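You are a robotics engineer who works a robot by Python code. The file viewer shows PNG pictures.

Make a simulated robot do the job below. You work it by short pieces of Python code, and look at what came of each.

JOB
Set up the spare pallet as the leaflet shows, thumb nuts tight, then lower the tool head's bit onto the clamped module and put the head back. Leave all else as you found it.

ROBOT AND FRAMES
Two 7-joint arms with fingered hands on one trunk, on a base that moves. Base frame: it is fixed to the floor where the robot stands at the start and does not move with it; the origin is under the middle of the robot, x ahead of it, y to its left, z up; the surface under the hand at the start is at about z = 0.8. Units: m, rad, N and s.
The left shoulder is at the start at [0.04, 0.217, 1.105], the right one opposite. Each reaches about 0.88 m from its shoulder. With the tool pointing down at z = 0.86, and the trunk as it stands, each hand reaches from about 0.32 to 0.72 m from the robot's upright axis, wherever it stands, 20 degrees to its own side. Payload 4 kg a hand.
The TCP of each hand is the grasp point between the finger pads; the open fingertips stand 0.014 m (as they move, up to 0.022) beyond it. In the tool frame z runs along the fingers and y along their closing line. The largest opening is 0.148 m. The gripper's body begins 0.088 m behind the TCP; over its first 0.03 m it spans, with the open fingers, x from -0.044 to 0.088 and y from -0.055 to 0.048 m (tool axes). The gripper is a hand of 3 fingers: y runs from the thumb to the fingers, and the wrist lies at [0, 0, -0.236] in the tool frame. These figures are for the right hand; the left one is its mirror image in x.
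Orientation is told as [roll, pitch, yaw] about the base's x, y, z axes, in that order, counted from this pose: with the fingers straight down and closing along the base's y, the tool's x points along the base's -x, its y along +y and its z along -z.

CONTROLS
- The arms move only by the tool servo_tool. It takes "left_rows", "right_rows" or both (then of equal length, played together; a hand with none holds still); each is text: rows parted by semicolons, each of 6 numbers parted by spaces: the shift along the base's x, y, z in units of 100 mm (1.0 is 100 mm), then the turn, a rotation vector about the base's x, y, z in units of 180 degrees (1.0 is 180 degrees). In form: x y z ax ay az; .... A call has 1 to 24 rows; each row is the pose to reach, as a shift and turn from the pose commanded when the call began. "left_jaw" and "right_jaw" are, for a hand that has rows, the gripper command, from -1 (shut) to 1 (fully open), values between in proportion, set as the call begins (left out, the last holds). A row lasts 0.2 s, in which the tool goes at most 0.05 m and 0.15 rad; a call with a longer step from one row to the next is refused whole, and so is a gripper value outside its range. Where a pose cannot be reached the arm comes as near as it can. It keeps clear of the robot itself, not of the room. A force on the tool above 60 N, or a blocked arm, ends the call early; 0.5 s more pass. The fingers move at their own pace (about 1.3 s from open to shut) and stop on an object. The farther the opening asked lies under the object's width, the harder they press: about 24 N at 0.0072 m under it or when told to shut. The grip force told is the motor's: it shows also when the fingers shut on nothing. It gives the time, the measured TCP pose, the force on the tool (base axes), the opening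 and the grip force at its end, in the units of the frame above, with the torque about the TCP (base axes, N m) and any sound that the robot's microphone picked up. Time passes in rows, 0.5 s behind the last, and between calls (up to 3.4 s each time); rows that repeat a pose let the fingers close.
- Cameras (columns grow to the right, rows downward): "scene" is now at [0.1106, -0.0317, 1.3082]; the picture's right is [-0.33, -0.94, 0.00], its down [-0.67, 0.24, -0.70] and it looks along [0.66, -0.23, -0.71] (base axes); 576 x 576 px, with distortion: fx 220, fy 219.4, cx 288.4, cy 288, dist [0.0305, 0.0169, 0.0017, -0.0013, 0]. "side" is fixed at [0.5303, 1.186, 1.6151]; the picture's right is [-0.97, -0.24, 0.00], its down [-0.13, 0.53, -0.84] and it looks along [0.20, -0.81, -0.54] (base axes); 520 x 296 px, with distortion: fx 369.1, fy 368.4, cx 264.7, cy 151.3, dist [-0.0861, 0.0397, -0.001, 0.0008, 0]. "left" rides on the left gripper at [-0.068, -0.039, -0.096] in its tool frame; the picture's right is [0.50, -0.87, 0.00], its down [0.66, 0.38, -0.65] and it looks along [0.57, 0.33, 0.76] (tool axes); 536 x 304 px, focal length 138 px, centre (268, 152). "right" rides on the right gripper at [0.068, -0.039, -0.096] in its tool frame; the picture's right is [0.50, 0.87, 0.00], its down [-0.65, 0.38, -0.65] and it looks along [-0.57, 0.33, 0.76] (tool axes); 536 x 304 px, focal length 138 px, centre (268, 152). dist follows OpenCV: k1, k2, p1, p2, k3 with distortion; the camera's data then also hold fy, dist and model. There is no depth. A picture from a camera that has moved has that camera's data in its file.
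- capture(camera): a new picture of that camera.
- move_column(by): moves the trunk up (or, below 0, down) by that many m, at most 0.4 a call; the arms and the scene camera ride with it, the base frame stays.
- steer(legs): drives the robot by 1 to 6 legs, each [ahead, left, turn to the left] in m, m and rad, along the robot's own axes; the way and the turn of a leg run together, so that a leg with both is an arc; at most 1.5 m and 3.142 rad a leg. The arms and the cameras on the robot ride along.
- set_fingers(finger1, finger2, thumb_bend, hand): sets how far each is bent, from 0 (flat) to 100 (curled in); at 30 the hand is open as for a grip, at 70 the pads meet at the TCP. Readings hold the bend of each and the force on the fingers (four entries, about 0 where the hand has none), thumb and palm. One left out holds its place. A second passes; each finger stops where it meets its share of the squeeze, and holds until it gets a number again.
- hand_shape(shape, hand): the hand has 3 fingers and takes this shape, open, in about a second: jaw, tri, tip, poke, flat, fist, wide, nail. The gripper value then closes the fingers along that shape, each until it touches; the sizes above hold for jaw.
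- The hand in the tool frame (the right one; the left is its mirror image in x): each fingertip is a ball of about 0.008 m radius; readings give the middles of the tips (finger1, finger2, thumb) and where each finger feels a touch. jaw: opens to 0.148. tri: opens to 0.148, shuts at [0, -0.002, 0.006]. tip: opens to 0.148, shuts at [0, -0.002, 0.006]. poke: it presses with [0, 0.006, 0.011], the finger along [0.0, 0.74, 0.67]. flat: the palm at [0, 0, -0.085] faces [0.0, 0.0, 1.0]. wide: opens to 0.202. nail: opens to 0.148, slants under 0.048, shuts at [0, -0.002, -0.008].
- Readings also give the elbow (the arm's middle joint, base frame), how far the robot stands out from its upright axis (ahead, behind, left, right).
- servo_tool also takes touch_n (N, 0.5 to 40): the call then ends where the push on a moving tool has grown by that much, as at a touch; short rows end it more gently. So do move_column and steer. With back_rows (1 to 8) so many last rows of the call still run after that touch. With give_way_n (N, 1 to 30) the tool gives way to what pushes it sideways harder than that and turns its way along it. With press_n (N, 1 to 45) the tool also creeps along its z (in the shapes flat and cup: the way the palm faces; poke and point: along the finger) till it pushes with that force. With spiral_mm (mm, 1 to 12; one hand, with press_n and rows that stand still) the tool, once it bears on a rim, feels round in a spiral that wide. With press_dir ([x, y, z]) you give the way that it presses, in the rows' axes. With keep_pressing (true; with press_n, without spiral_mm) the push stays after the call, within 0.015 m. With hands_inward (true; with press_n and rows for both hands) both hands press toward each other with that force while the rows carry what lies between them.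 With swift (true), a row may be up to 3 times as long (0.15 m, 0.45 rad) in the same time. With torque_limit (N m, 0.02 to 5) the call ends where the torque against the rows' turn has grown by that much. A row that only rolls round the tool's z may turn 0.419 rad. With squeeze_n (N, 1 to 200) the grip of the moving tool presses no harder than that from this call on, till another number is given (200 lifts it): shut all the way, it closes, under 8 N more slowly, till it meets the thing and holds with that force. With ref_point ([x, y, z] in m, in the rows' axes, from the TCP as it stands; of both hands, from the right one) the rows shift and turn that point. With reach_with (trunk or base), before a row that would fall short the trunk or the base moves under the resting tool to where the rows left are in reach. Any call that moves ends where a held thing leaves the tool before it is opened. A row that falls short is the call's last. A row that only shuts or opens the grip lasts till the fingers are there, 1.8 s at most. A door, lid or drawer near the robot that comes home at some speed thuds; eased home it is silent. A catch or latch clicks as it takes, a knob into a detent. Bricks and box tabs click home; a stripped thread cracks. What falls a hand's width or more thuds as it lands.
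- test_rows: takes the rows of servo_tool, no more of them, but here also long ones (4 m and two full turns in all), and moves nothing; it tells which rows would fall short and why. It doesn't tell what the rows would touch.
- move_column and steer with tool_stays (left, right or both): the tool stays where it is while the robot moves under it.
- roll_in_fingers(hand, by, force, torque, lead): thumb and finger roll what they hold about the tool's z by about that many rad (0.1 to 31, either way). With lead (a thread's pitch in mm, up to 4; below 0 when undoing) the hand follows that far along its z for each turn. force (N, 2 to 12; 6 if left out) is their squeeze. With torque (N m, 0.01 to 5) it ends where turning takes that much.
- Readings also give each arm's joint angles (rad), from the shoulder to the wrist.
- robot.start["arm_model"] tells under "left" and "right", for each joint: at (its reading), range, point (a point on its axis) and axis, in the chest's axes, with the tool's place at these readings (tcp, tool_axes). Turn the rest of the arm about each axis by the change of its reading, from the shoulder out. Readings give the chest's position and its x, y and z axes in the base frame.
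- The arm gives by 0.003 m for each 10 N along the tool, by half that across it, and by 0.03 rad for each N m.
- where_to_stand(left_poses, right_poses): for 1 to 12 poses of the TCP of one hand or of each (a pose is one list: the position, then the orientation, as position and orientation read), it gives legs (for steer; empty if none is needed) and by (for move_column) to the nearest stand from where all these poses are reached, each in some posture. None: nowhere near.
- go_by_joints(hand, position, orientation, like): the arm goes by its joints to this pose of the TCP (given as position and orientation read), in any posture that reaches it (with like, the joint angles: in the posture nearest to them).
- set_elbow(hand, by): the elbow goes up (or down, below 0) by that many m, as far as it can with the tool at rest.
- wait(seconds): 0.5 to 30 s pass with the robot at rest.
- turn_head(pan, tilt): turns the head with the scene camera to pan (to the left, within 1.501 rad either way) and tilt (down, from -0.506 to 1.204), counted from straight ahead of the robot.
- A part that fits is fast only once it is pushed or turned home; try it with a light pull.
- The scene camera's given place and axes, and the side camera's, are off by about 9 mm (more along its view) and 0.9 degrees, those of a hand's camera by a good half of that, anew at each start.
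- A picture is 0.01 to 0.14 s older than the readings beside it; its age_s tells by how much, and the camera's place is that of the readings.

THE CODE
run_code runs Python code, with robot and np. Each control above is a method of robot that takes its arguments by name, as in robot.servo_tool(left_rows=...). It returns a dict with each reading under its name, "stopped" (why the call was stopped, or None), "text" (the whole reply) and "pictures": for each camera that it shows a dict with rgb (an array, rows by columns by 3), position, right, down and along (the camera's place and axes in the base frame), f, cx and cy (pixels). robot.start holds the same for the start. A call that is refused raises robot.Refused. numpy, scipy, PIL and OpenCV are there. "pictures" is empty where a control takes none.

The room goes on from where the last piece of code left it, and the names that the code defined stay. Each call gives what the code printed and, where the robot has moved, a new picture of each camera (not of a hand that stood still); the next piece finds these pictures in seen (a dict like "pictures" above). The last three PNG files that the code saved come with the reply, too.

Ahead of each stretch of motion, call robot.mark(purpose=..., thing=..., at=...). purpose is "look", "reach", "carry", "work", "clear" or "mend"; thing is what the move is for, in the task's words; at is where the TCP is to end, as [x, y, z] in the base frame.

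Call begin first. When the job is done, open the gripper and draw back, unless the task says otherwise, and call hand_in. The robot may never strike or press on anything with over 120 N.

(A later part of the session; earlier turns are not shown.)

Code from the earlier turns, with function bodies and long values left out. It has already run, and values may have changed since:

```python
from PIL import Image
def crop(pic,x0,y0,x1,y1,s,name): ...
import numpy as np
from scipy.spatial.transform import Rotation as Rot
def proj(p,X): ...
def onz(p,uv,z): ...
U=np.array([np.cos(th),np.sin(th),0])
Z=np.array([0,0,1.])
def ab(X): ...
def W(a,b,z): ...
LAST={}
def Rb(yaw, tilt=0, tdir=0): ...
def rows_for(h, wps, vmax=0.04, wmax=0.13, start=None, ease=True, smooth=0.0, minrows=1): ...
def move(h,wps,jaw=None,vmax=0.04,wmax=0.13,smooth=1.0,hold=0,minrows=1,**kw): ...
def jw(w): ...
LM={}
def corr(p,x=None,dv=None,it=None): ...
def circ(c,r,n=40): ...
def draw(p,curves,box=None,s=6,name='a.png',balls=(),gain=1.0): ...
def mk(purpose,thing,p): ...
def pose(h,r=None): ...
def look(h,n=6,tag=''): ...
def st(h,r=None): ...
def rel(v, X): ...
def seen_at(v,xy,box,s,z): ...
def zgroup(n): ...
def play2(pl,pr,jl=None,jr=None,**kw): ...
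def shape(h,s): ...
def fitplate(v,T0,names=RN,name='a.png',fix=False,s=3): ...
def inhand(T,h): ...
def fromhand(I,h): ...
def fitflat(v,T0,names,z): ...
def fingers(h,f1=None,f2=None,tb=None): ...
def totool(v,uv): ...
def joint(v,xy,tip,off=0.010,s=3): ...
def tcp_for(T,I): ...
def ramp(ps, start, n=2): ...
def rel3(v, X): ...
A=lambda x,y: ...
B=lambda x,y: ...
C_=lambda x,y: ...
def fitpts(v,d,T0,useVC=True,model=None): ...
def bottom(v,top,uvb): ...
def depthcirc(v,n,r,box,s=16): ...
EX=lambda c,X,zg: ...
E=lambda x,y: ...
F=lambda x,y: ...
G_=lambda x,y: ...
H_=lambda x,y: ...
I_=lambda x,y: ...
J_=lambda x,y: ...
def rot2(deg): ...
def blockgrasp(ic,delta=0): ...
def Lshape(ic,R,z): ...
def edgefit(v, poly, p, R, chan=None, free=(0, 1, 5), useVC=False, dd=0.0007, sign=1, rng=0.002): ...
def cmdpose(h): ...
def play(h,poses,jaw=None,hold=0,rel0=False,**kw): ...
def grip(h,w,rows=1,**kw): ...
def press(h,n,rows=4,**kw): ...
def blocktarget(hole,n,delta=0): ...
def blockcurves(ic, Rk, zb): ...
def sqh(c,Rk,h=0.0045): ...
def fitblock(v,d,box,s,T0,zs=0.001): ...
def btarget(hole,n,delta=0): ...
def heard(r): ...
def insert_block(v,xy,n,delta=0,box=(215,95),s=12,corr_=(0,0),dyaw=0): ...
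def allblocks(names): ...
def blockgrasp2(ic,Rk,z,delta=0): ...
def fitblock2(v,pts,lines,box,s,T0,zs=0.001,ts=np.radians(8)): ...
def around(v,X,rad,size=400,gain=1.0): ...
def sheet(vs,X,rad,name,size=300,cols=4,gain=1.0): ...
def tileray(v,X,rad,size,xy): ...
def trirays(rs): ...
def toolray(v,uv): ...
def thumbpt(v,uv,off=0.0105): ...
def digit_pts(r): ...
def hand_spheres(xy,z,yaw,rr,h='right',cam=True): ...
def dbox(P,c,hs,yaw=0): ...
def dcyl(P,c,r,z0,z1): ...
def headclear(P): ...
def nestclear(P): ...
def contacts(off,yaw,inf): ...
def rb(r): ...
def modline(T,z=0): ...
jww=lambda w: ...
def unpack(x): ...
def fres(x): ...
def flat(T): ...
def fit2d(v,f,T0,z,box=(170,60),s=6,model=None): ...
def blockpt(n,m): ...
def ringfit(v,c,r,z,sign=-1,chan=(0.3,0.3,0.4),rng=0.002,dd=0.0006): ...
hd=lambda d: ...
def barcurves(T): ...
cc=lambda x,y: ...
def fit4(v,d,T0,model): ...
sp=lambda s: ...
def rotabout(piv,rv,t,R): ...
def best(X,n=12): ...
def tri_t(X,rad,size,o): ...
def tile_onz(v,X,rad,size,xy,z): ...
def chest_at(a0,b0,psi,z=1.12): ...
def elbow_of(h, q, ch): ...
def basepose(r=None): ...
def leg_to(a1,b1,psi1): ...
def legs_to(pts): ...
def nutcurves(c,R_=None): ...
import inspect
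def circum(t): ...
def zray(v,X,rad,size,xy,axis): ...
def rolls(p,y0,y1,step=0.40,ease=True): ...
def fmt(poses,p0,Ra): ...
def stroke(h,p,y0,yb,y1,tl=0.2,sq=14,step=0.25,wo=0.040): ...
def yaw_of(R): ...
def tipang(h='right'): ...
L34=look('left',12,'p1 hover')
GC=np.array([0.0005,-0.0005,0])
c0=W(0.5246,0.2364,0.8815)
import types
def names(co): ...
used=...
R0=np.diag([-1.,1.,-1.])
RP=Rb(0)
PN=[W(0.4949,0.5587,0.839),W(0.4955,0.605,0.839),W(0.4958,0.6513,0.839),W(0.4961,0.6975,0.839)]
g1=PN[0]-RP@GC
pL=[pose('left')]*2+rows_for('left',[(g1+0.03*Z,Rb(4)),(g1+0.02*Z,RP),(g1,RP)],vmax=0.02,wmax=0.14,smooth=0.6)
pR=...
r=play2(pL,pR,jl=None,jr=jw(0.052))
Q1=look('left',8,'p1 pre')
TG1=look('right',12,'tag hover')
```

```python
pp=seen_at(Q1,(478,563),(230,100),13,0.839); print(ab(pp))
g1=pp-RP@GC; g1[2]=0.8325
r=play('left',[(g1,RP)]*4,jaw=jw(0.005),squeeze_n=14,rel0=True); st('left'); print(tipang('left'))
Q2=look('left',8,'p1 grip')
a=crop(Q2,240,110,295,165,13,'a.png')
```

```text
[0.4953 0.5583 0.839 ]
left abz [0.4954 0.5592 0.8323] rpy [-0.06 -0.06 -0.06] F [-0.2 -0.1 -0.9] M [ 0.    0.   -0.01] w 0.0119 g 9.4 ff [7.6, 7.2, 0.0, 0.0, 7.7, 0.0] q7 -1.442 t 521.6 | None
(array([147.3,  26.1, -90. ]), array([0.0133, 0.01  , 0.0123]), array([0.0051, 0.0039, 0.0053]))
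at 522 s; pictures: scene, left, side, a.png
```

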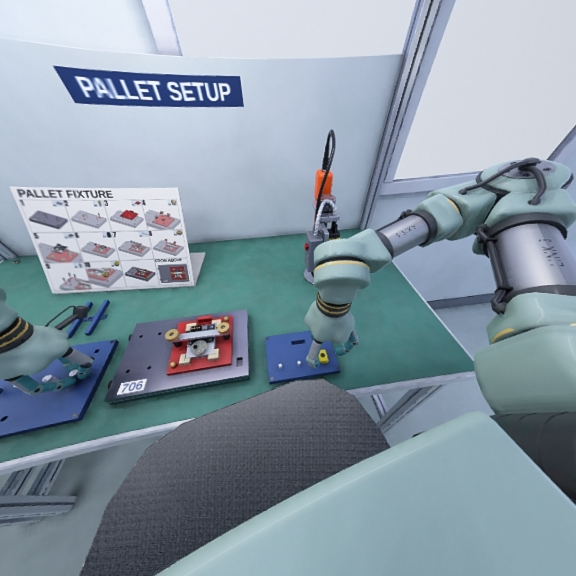

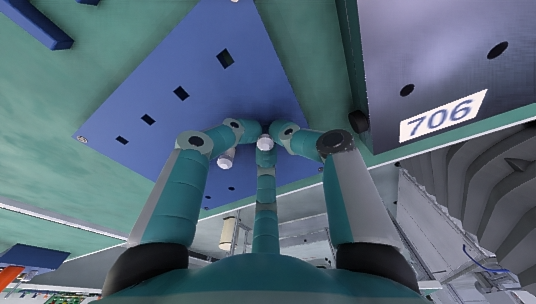

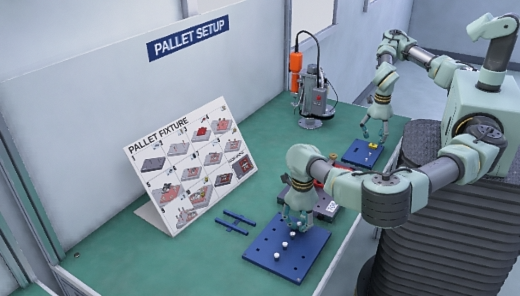

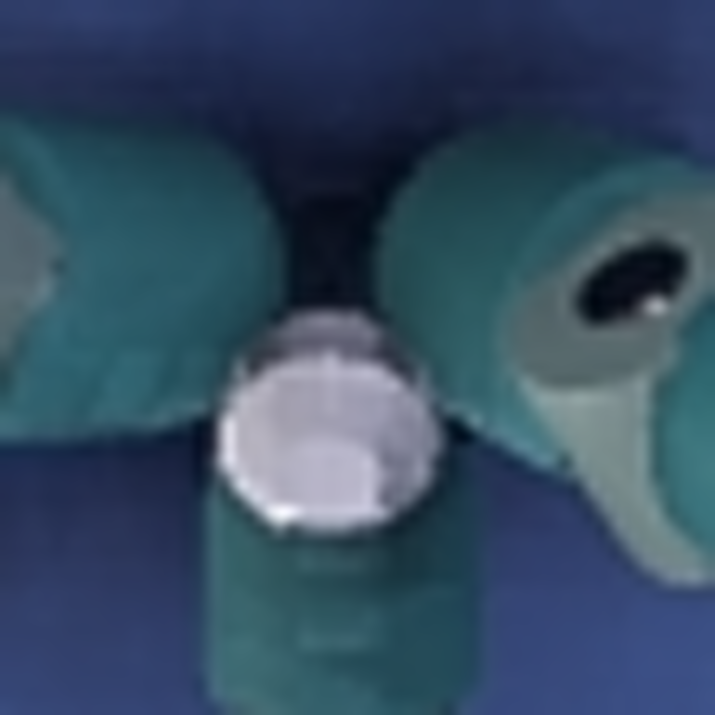

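```python
P,Rr=pose('left'); IP=Rr.T@(pp-P); print(IP)
HB={k:LM[k].copy() for k in ['HBL','HFL','HBR','HFR']}
def over(Hh,z): 
    p_=Hh-RP@(IP*[1,1,0]); p_[2]=z; return p_
h1=over(HB['HBL'],0.872); mk('carry','pin',over(HB['HBL'],0.8465))
ps=[(P+0.006*Z,RP),(P+0.015*Z,RP)]+rows_for('left',[(P+0.045*Z,RP),(h1+0.006*Z,RP),(h1,RP)],start=(P+0.015*Z,RP),vmax=0.035,smooth=0.6)
r=play('left',ps,hold=1); st('left',r)
Q3=look('left',10,'p1 hover'); crop(Q3,0,0,536,304,2,'b.png'); P,Rr=pose('left')
draw(Q3,[circ(HB[k],0.004) for k in HB]+[circ(P+Rr@IP,0.0037)],box=(225,80,310,165),s=12,name='a.png')
TG2=look('right',8,'pin side'); sheet([('TG2',TG2)],HB['HBL']+0.02*Z,0.04,'c.png',size=600,cols=1,gain=1.2)
```

```text
[ 0.00009873 -0.00089308 -0.00674697]
left abz [0.5728 0.4549 0.8716] rpy [ 0.04  0.05 -0.11] F [-0.2 -0.1  0.6] M [-0.01  0.01  0.03] w 0.0118 g 9.4 ff [7.7, 6.3, 0.0, 0.0, 8.0, 0.0] q7 -1.333 t 524.1 | None
at 524 s; pictures: scene, left, side, b.png, a.png, c.png
```

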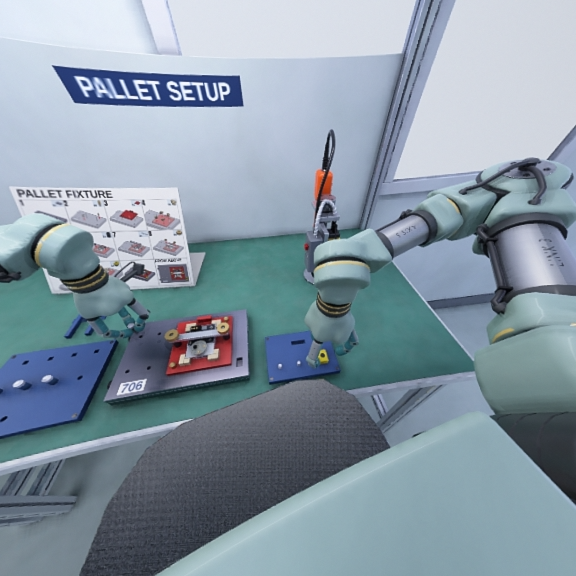

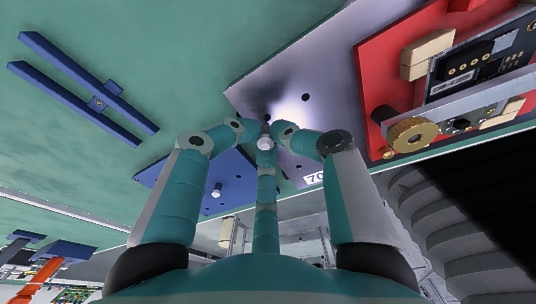

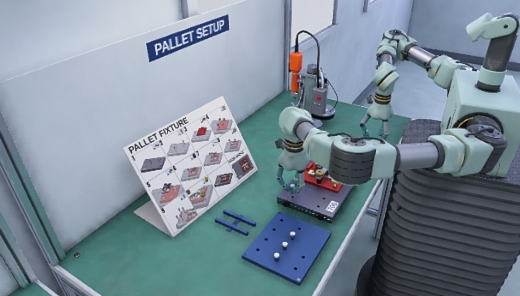

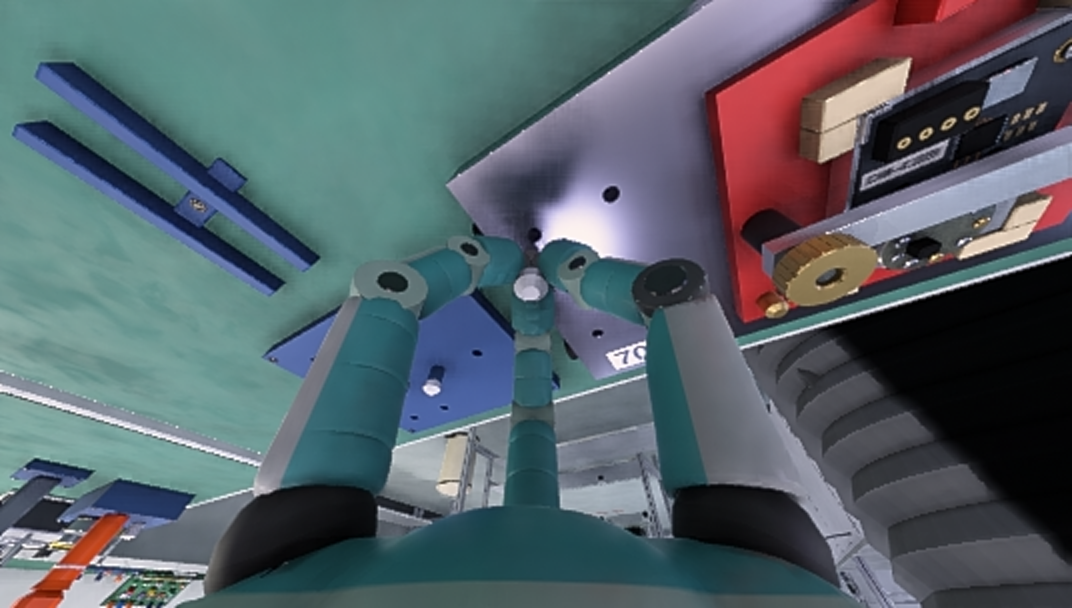

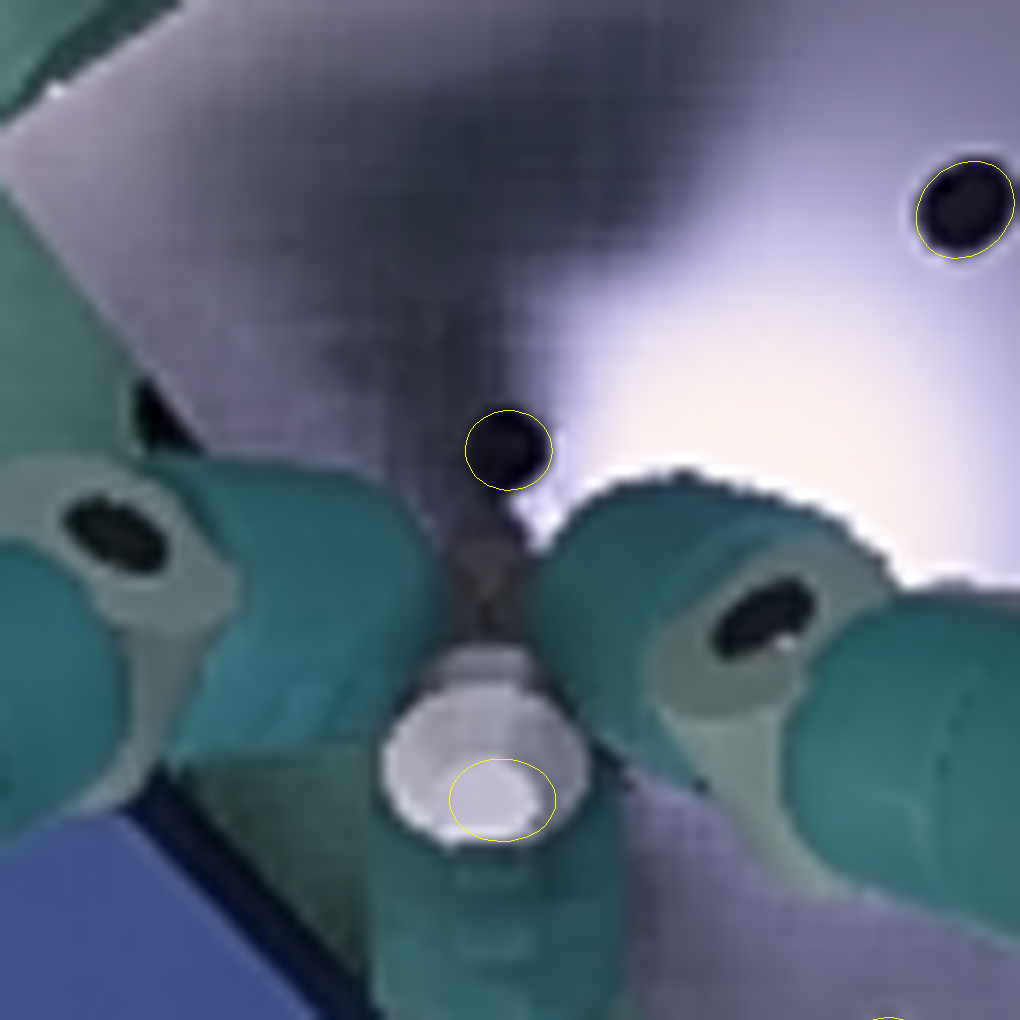

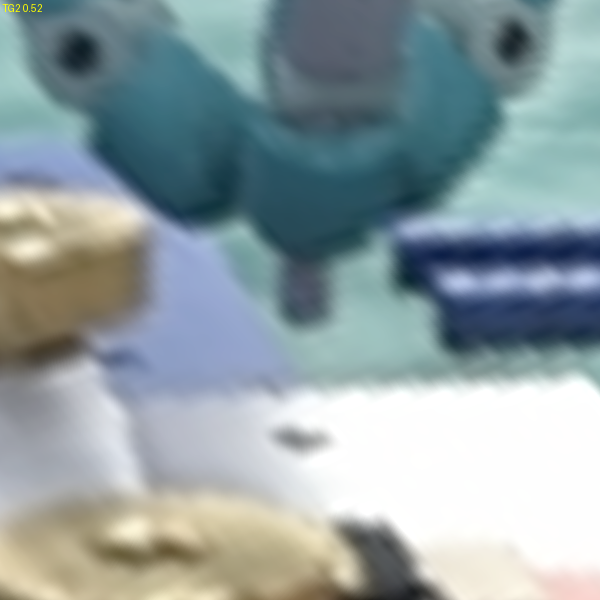

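```python
hd_=seen_at(Q3,(486,798),(225,80),12,P[2]+0.0067); hl=seen_at(Q3,(506,449),(225,80),12,0.828); print(ab(hd_),ab(hl))
IP=Rr.T@(hd_-P); print(IP)
h1=over(hl,0.860)
r=move('left',[(h1,RP)],vmax=0.012)
r=play('left',[(h1-0.004*k*Z,RP) for k in range(1,5)],touch_n=4); st('left',r)
```

```text
[0.5735 0.4548 0.8783] [0.5733 0.4538 0.828 ]
[-0.00068758 -0.00003078 -0.00670059]
left abz [0.5739 0.4538 0.8543] rpy [-0.05 -0.17  0.2 ] F [-1.6  0.1 -0.6] M [0.01 0.04 0.01] w 0.012 g 12.0 ff [9.8, 9.2, 0.0, 0.0, 11.2, 0.1] q7 -1.306 t 526.1 | stopped in row 4 (left hand): the force on the tool changed by as much as was asked; the commanded pose now lies on the row's line, as far along as the tool got
  >> stopped in row 4 (left hand): the force on the tool changed by as much as was asked; the commanded pose now lies on the row's line, as far along as the tool got
at 526 s; pictures: scene, left, side
```

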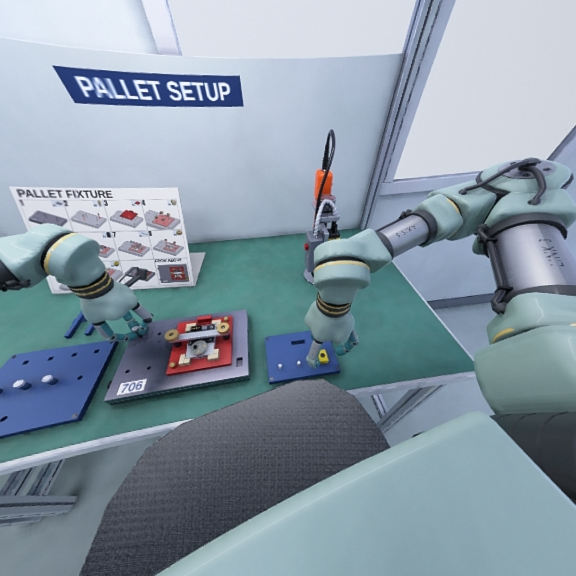

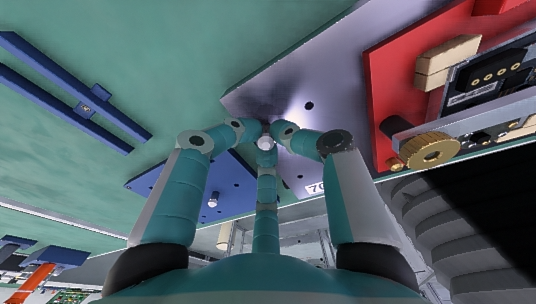

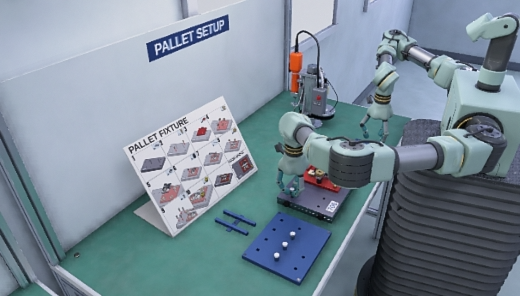

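```python
P,Rr=pose('left'); pq=P-0.0004*U
mk('work','pin',over(hl,0.8465))
r=play('left',[(pq-0.003*Z,Rr),(pq-0.006*Z,Rr),(pq-0.008*Z,Rr)]+[(pq-0.008*Z,Rr)]*3,rel0=True,press_n=12); st('left',r); print(heard(r),tipang('left'))
Q4=look('left',8,'p1 in'); P,Rr=pose('left'); crop(Q4,240,110,295,165,13,'a.png')
TG3=look('right',8,'pin side'); sheet([('TG3',TG3)],HB['HBL']+0.02*Z,0.04,'c.png',size=600,cols=1,gain=1.2)
```

```text
left abz [0.5729 0.4525 0.8486] rpy [-0.04 -0.47  0.31] F [-2.2  0.8 11.8] M [0.   0.02 0.  ] w 0.0127 g 14.1 ff [12.3, 13.7, 0.0, 0.0, 14.1, 0.0] q7 -1.295 t 527.5 | None
[] (array([150.9,  26.1, -90. ]), array([0.0129, 0.01  , 0.0123]), array([0.0044, 0.0039, 0.0053]))
at 527 s; pictures: scene, left, side, a.png, c.png
```

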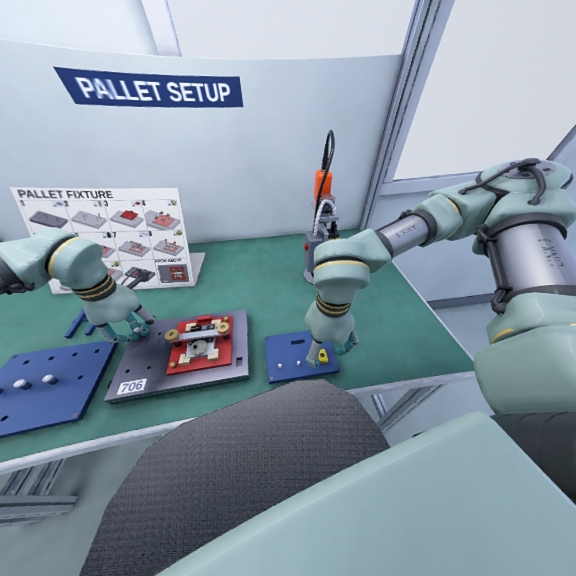

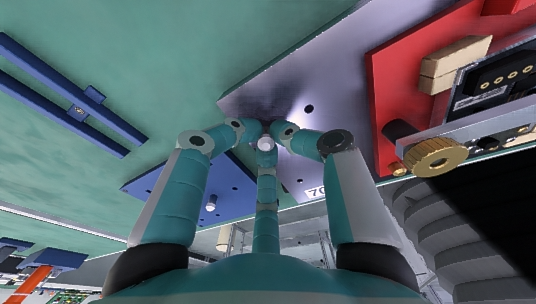

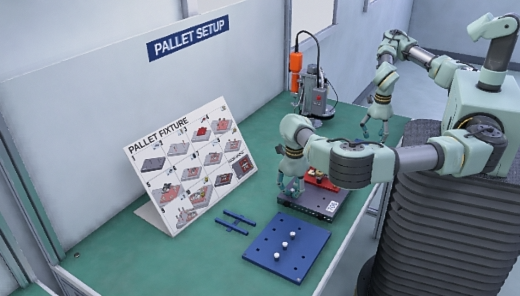

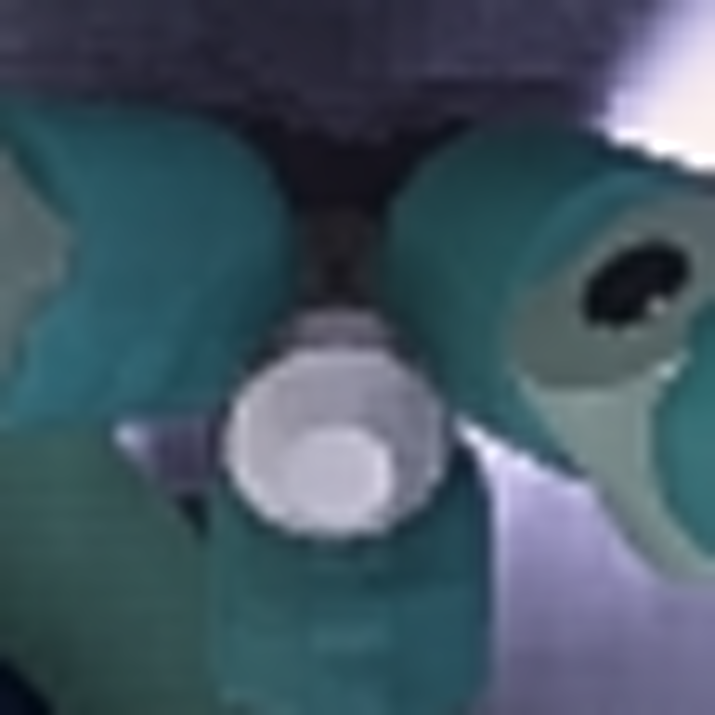

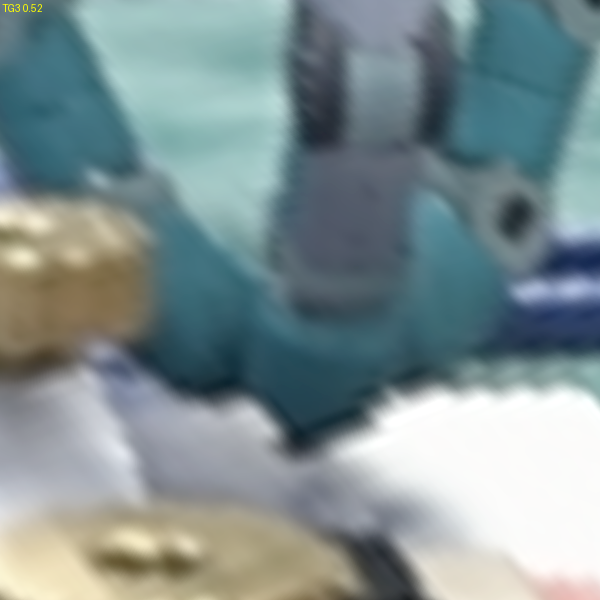

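```python
r=press('left',20,rows=5); st('left',r); print(heard(r),tipang('left'))
Q5=look('left',8,'p1 in'); crop(Q5,240,110,295,165,13,'a.png');
```

```text
left abz [0.5742 0.4518 0.8428] rpy [-0.05 -0.4   0.25] F [-3.8  1.8 12.1] M [0.   0.   0.02] w 0.0132 g 13.8 ff [13.8, 15.4, 0.0, 0.0, 13.6, 0.0] q7 -1.292 t 528.9 | None
  >> heard: snap
['heard: snap'] (array([144. ,  26.1, -93.2]), array([0.0126, 0.01  , 0.0109]), array([0.0038, 0.0039, 0.0049]))
at 529 s; pictures: scene, left, side, a.png
```

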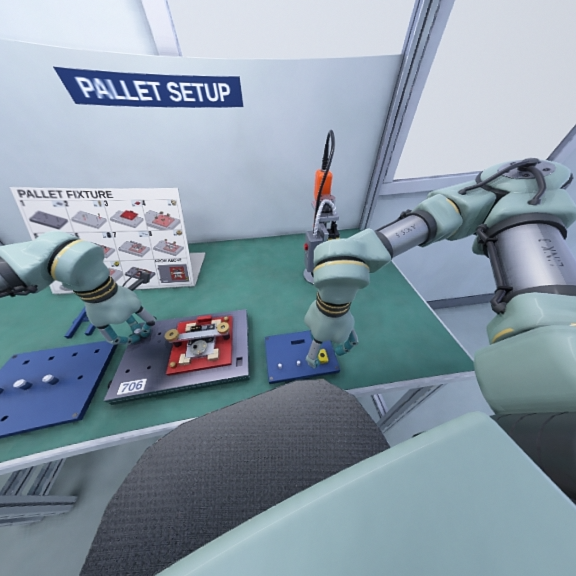

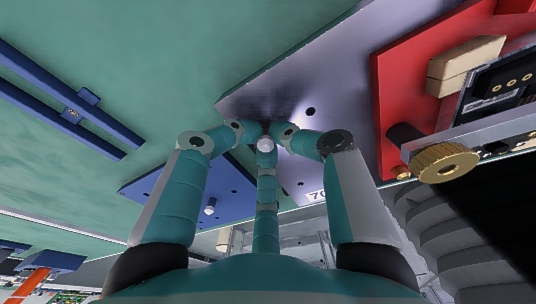

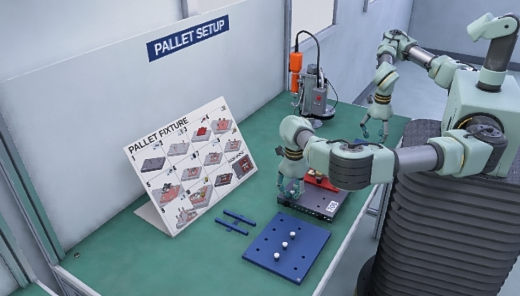

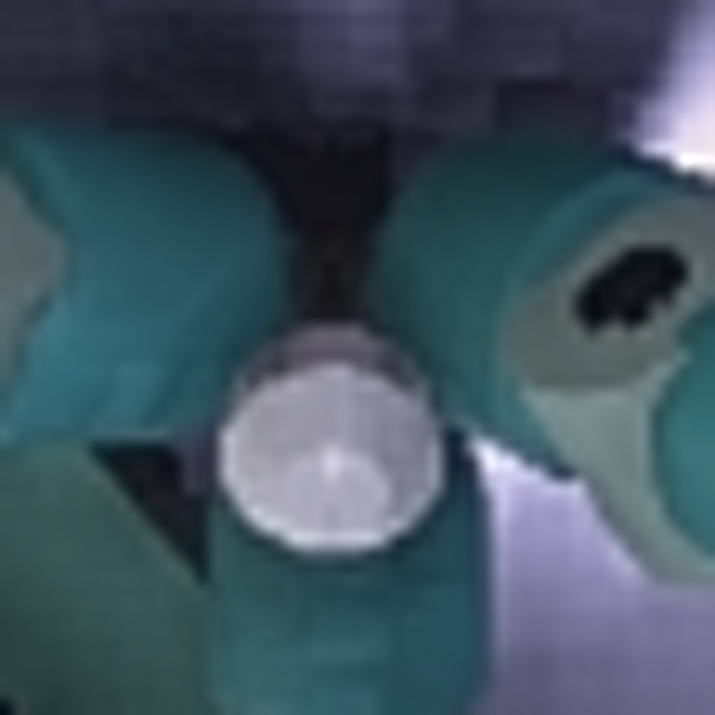

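```python
def fetch_pin(i,hole):
    global P,Rr
    P,Rr=pose('left'); g=PN[i]-RP@np.array([-0.0004,-0.0003,0]); g[2]=0.8325
    mk('reach','pin',g)
    ps=[(P+0.001*Z,RP),(P+0.004*Z,RP)]+rows_for('left',[(P+0.036*Z,RP),(g+0.04*Z,RP),(g+0.02*Z,RP),(g,RP)],start=(P+0.004*Z,RP),vmax=0.032,smooth=0.6)
    r=play('left',ps,jaw=jw(0.028)); st('left',r)
    if r['stopped']: return r
    v=look('left',6,'pin pre')
    # white head's centroid
    c=proj(corr(v,None,np.zeros(6)),PN[i]-0.0035*Z)[0]; x0,y0=int(c[0])-14,int(c[1])-16; im=v['rgb'][y0:y0+32,x0:x0+28].astype(float); m=(im.min(2)>0.62*im.min(2).max())
    ys,xs=np.nonzero(m); cen=np.array([(xs.min()+xs.max())/2+x0,(ys.min()+ys.max())/2+y0]); pp_=onz(corr(v,None,np.zeros(6)),cen,0.8355)[0]; print('pin',ab(pp_),ab(PN[i]),m.sum())
    if np.linalg.norm((pp_-PN[i])[:2])>0.003: print('check'); return r
    g=(pp_+PN[i])/2-RP@np.array([-0.0004,-0.0003,0]); g[2]=0.8325
    r=play('left',[(g,RP)]*4,jaw=jw(0.004),squeeze_n=16,rel0=True); st('left')
    P,Rr=pose('left'); h=over(HB[hole],0.870); mk('carry','pin',over(HB[hole],0.8465))
    ps=[(P+0.006*Z,RP),(P+0.015*Z,RP)]+rows_for('left',[(P+0.055*Z,RP),(h+0.018*Z,RP),(h,RP)],start=(P+0.015*Z,RP),vmax=0.035,smooth=0.6)
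    r=play('left',ps,hold=1); st('left',r); return r
def pin_view(name='a.png'):
    global P,Rr
    v=look('left',10,'pin hover'); P,Rr=pose('left')
    draw(v,[circ(HB[k],0.004) for k in HB]+[circ(P+Rr@IP,0.0037)],box=(225,80,310,165),s=12,name=name); return v
IP=np.array([-0.0006,0,-0.0067])
r=fetch_pin(1,'HFL'); Q6=pin_view(); crop(Q6,0,0,536,304,2,'b.png');
```

```text
left abz [0.4946 0.6075 0.8338] rpy [-0.11  0.3  -0.26] F [ 0.8  0.2 -0.6] M [ 0.03 -0.03  0.  ] w 0.0276 g 0.0 ff [0.0, 0.1, 0.0, 0.0, 0.1, 0.1] q7 -1.611 t 532.0 | None
pin [0.4956 0.605  0.8355] [0.4955 0.605  0.839 ] 170
left abz [0.4951 0.6051 0.8319] rpy [-0.05  0.1  -0.11] F [0.7 0.4 0. ] M [-0.02  0.02  0.01] w 0.0109 g 15.9 ff [13.9, 13.3, 0.0, 0.0, 14.0, 0.1] q7 -1.6 t 533.4 | None
left abz [0.4807 0.4545 0.8699] rpy [ 0.07 -0.04  0.03] F [-0.7  0.3  0.3] M [-0.02 -0.01 -0.01] w 0.0108 g 15.6 ff [14.1, 12.7, 0.0, 0.0, 14.1, 0.0] q7 -1.126 t 535.8 | None
at 536 s; pictures: scene, left, side, a.png, b.png
```

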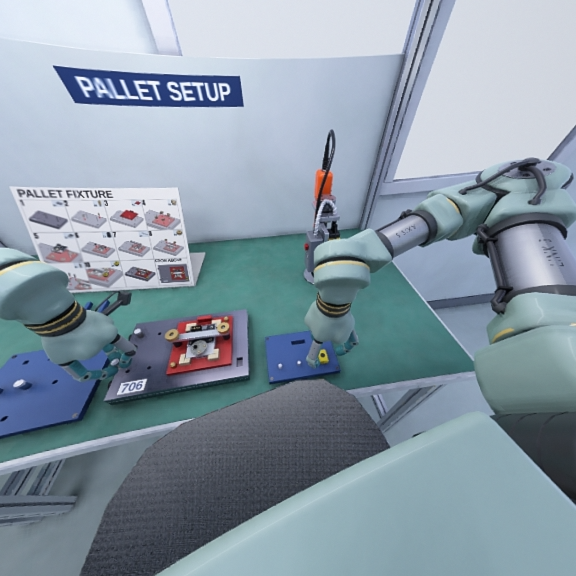

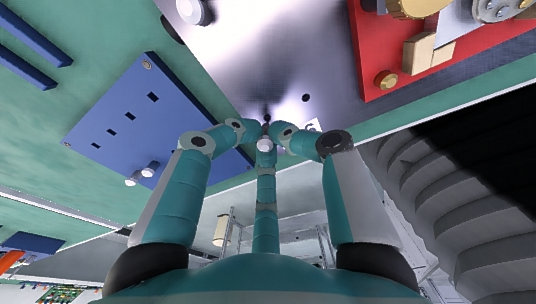

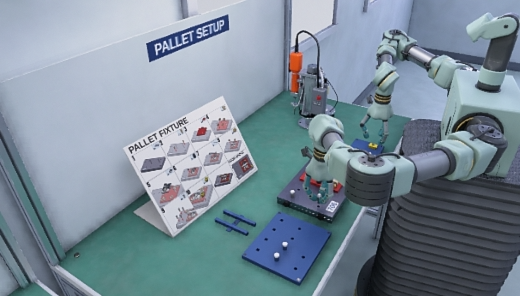

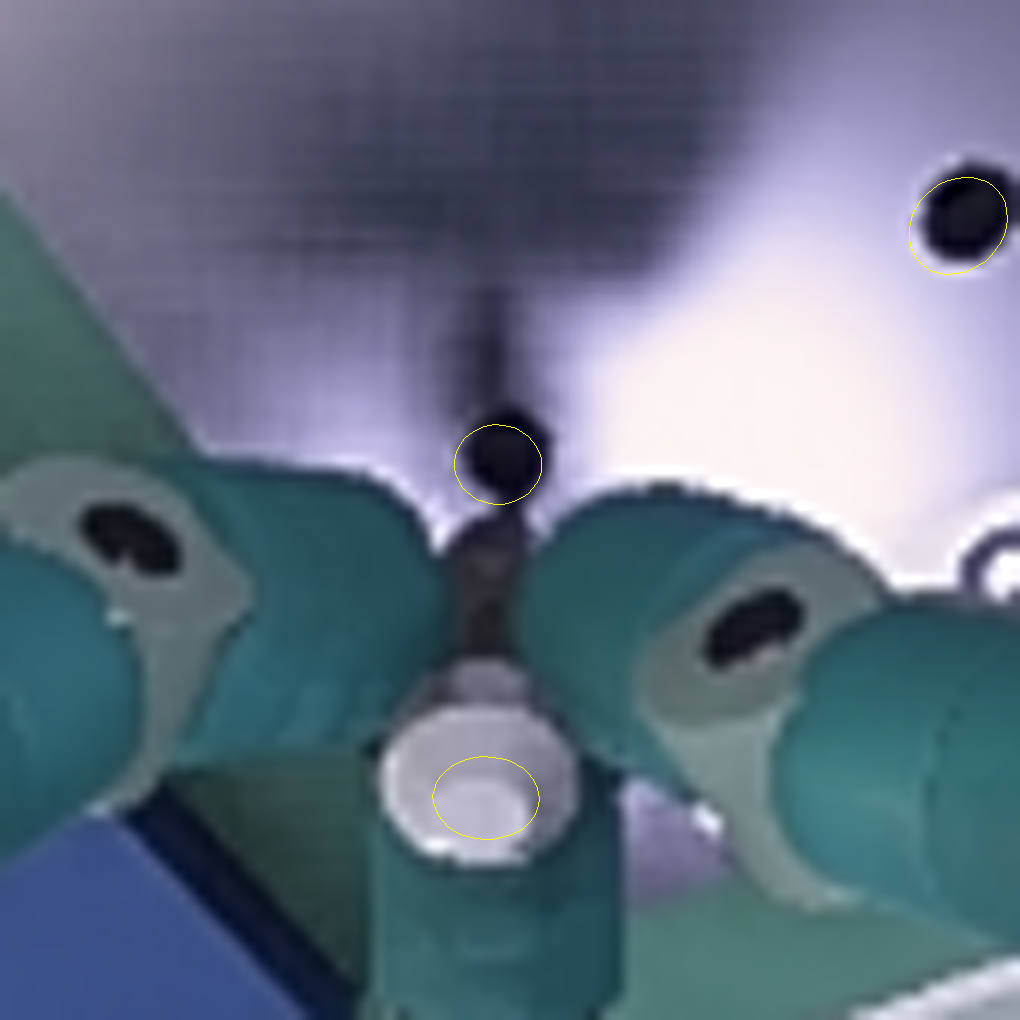

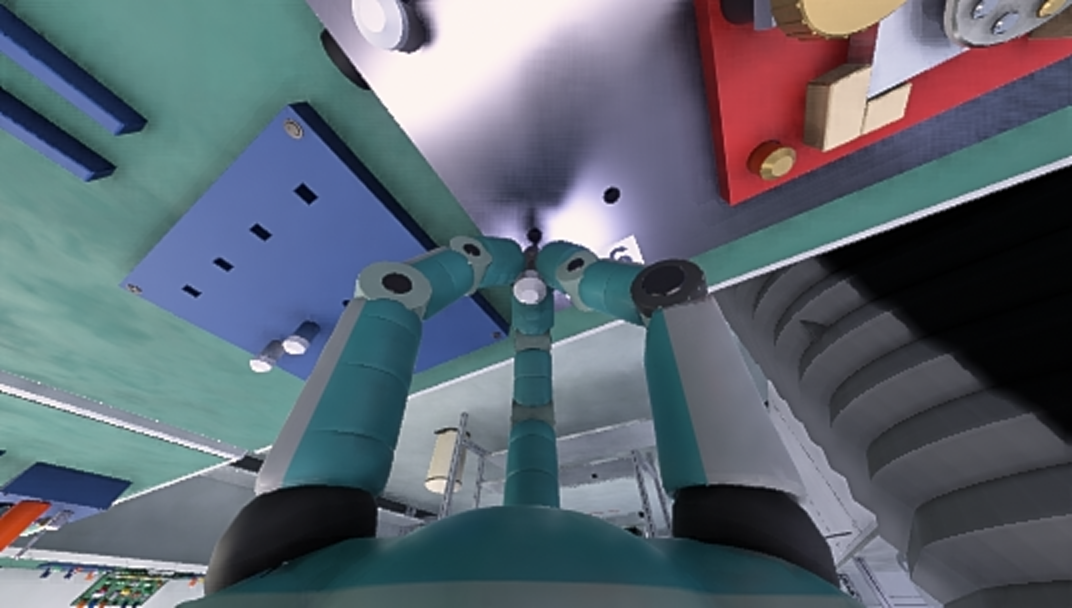

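```python
def pincurves(c,ax=Z):
    return [circ(c,0.0037),circ(c-0.0035*ax,0.0075),circ(c-0.008*ax,0.0075),circ(c-0.025*ax,0.006),circ(c-0.0345*ax,0.0035)]
a=draw(Q6,[],box=(250,105,285,155),s=20,name=None,gain=1.8); b=draw(Q6,pincurves(P+Rr@np.array([-0.0006,0,-0.0071])),box=(250,105,285,155),s=20,name=None,gain=1.8)
Image.fromarray(np.hstack([a,b])).save('a.png')
TG4=look('right',8,'pin side'); sheet([('TG4',TG4)],HB['HFL']+0.02*Z,0.04,'c.png',size=600,cols=1,gain=1.2)
```

```text
at 536 s; pictures: a.png, c.png
```

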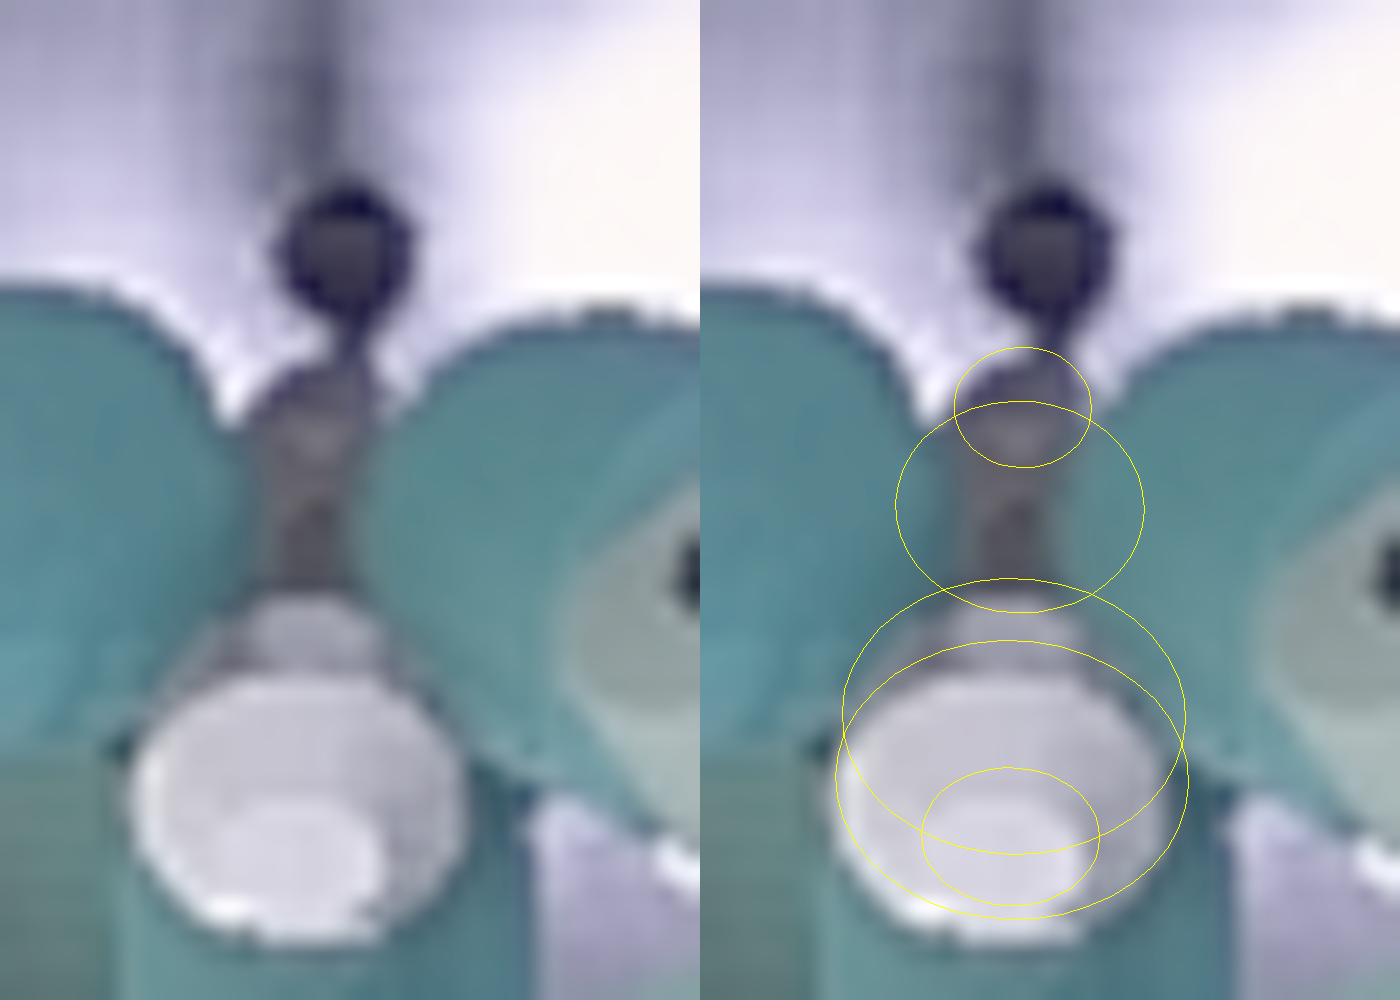

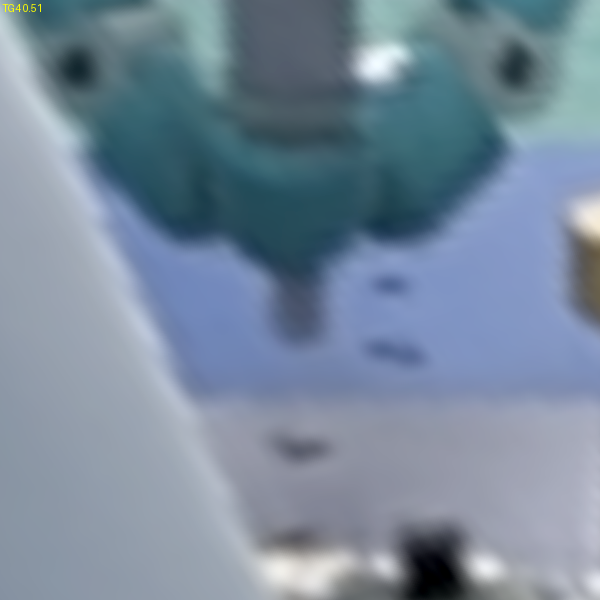

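```python
def set_pin(hl):
    global P,Rr
    h=over(hl,0.859)
    r=move('left',[(h,RP)],vmax=0.012)
    r=play('left',[(h-0.004*k*Z,RP) for k in range(1,4)],touch_n=6); st('left')
    P,Rr=pose('left'); F=np.array(LAST['left_force'])
    if P[2]>0.8548 and F[2]>3: print('on rim?'); return r
    mk('work','pin',over(hl,0.8465)); pq=P+np.r_[F[:2]*0.00025,0]; pq[2]=max(0.8455,P[2]-0.006)
    r=play('left',[((P+pq)/2,Rr)]+[(pq,Rr)]*5,rel0=True,press_n=19); st('left',r); return r
hl=seen_at(Q6,(345,257),(250,105),20,0.828); print(ab(hl)); HB['HFR']=seen_at(Q6,(968,212),(225,80),12,0.828); print(ab(HB['HFR']))
r=set_pin(hl); Q7=look('left',6,'p2 in'); crop(Q7,240,110,295,165,13,'a.png');
```

```text
[0.4816 0.4532 0.828 ]
[0.4812 0.4093 0.828 ]
left abz [0.4812 0.4525 0.8497] rpy [ 0.31 -0.1   0.2 ] F [-0.6  0.4  4.2] M [0.04 0.   0.01] w 0.0109 g 15.8 ff [15.6, 14.4, 0.1, 0.1, 14.8, 0.1] q7 -1.098 t 537.6 | None
left abz [0.4808 0.4527 0.8425] rpy [ 0.23 -0.29  0.24] F [-2.   3.5 18.8] M [0.08 0.01 0.03] w 0.012 g 16.0 ff [18.2, 18.0, 0.1, 0.0, 15.9, 0.1] q7 -1.089 t 539.1 | None
  >> heard: snap
at 539 s; pictures: scene, left, side, a.png
```

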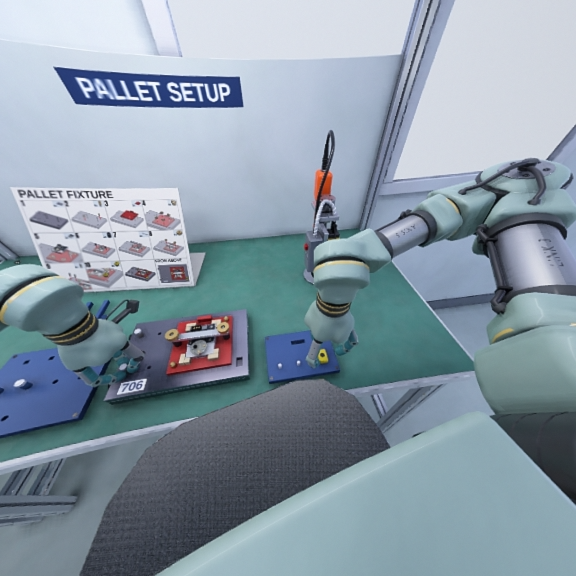

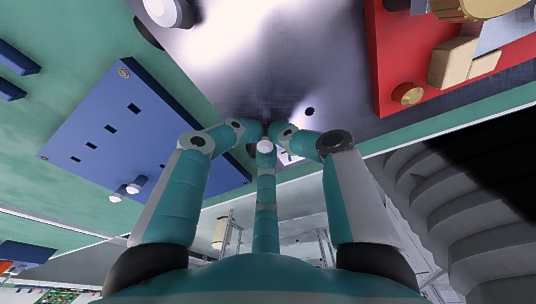

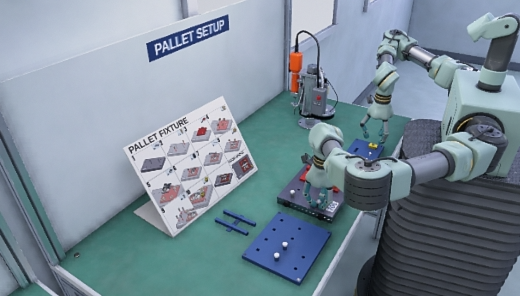

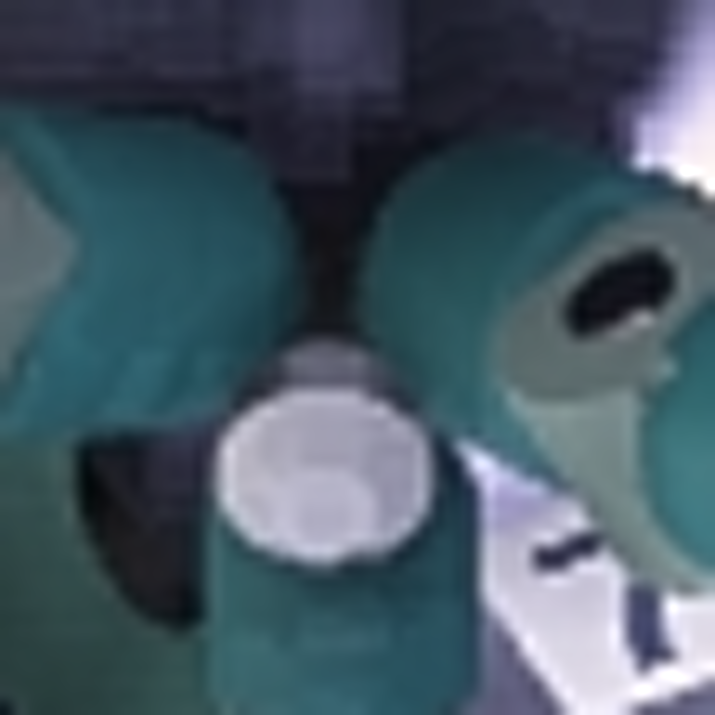

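```python
src=inspect.getsource(fetch_pin).replace('P+0.055*Z','P+0.06*Z').replace('h+0.018*Z','h+0.024*Z'); exec(src)
HB['HBR']=W(0.5732,0.4092,0.828)
r=fetch_pin(2,'HBR'); Q8=look('left',10,'pin hover'); P,Rr=pose('left')
def pin_zoom(v):
    a=draw(v,[],box=(250,105,285,155),s=20,name=None,gain=1.8); b=draw(v,pincurves(P+Rr@np.array([-0.0006,0,-0.0071]))+[circ(HB[k],0.004) for k in HB],box=(250,105,285,155),s=20,name=None,gain=1.8)
    Image.fromarray(np.hstack([a,b])).save('a.png')
pin_zoom(Q8)
```

```text
left abz [0.4951 0.6517 0.8331] rpy [-0.11  0.1  -0.09] F [ 0.8 -0.2 -0.4] M [ 0.04 -0.04  0.02] w 0.028 g 0.0 ff [0.0, 0.1, 0.0, 0.0, 0.0, 0.1] q7 -1.773 t 542.0 | None
pin [0.4971 0.65   0.8355] [0.4958 0.6513 0.839 ] 171
left abz [0.496  0.6509 0.8328] rpy [-0.11  0.1  -0.11] F [ 0.2  0.3 -1.1] M [-0.03  0.    0.02] w 0.0096 g 13.6 ff [11.6, 11.1, 0.0, 0.0, 11.2, 0.0] q7 -1.768 t 543.3 | None
left abz [0.573  0.4093 0.8705] rpy [-0.07  0.06  0.05] F [ 0.5 -0.7 -0.1] M [-0.    0.01  0.02] w 0.0101 g 14.7 ff [12.9, 11.9, 0.0, 0.0, 12.9, 0.0] q7 -1.222 t 547.0 | None
at 547 s; pictures: scene, left, side, a.png
```

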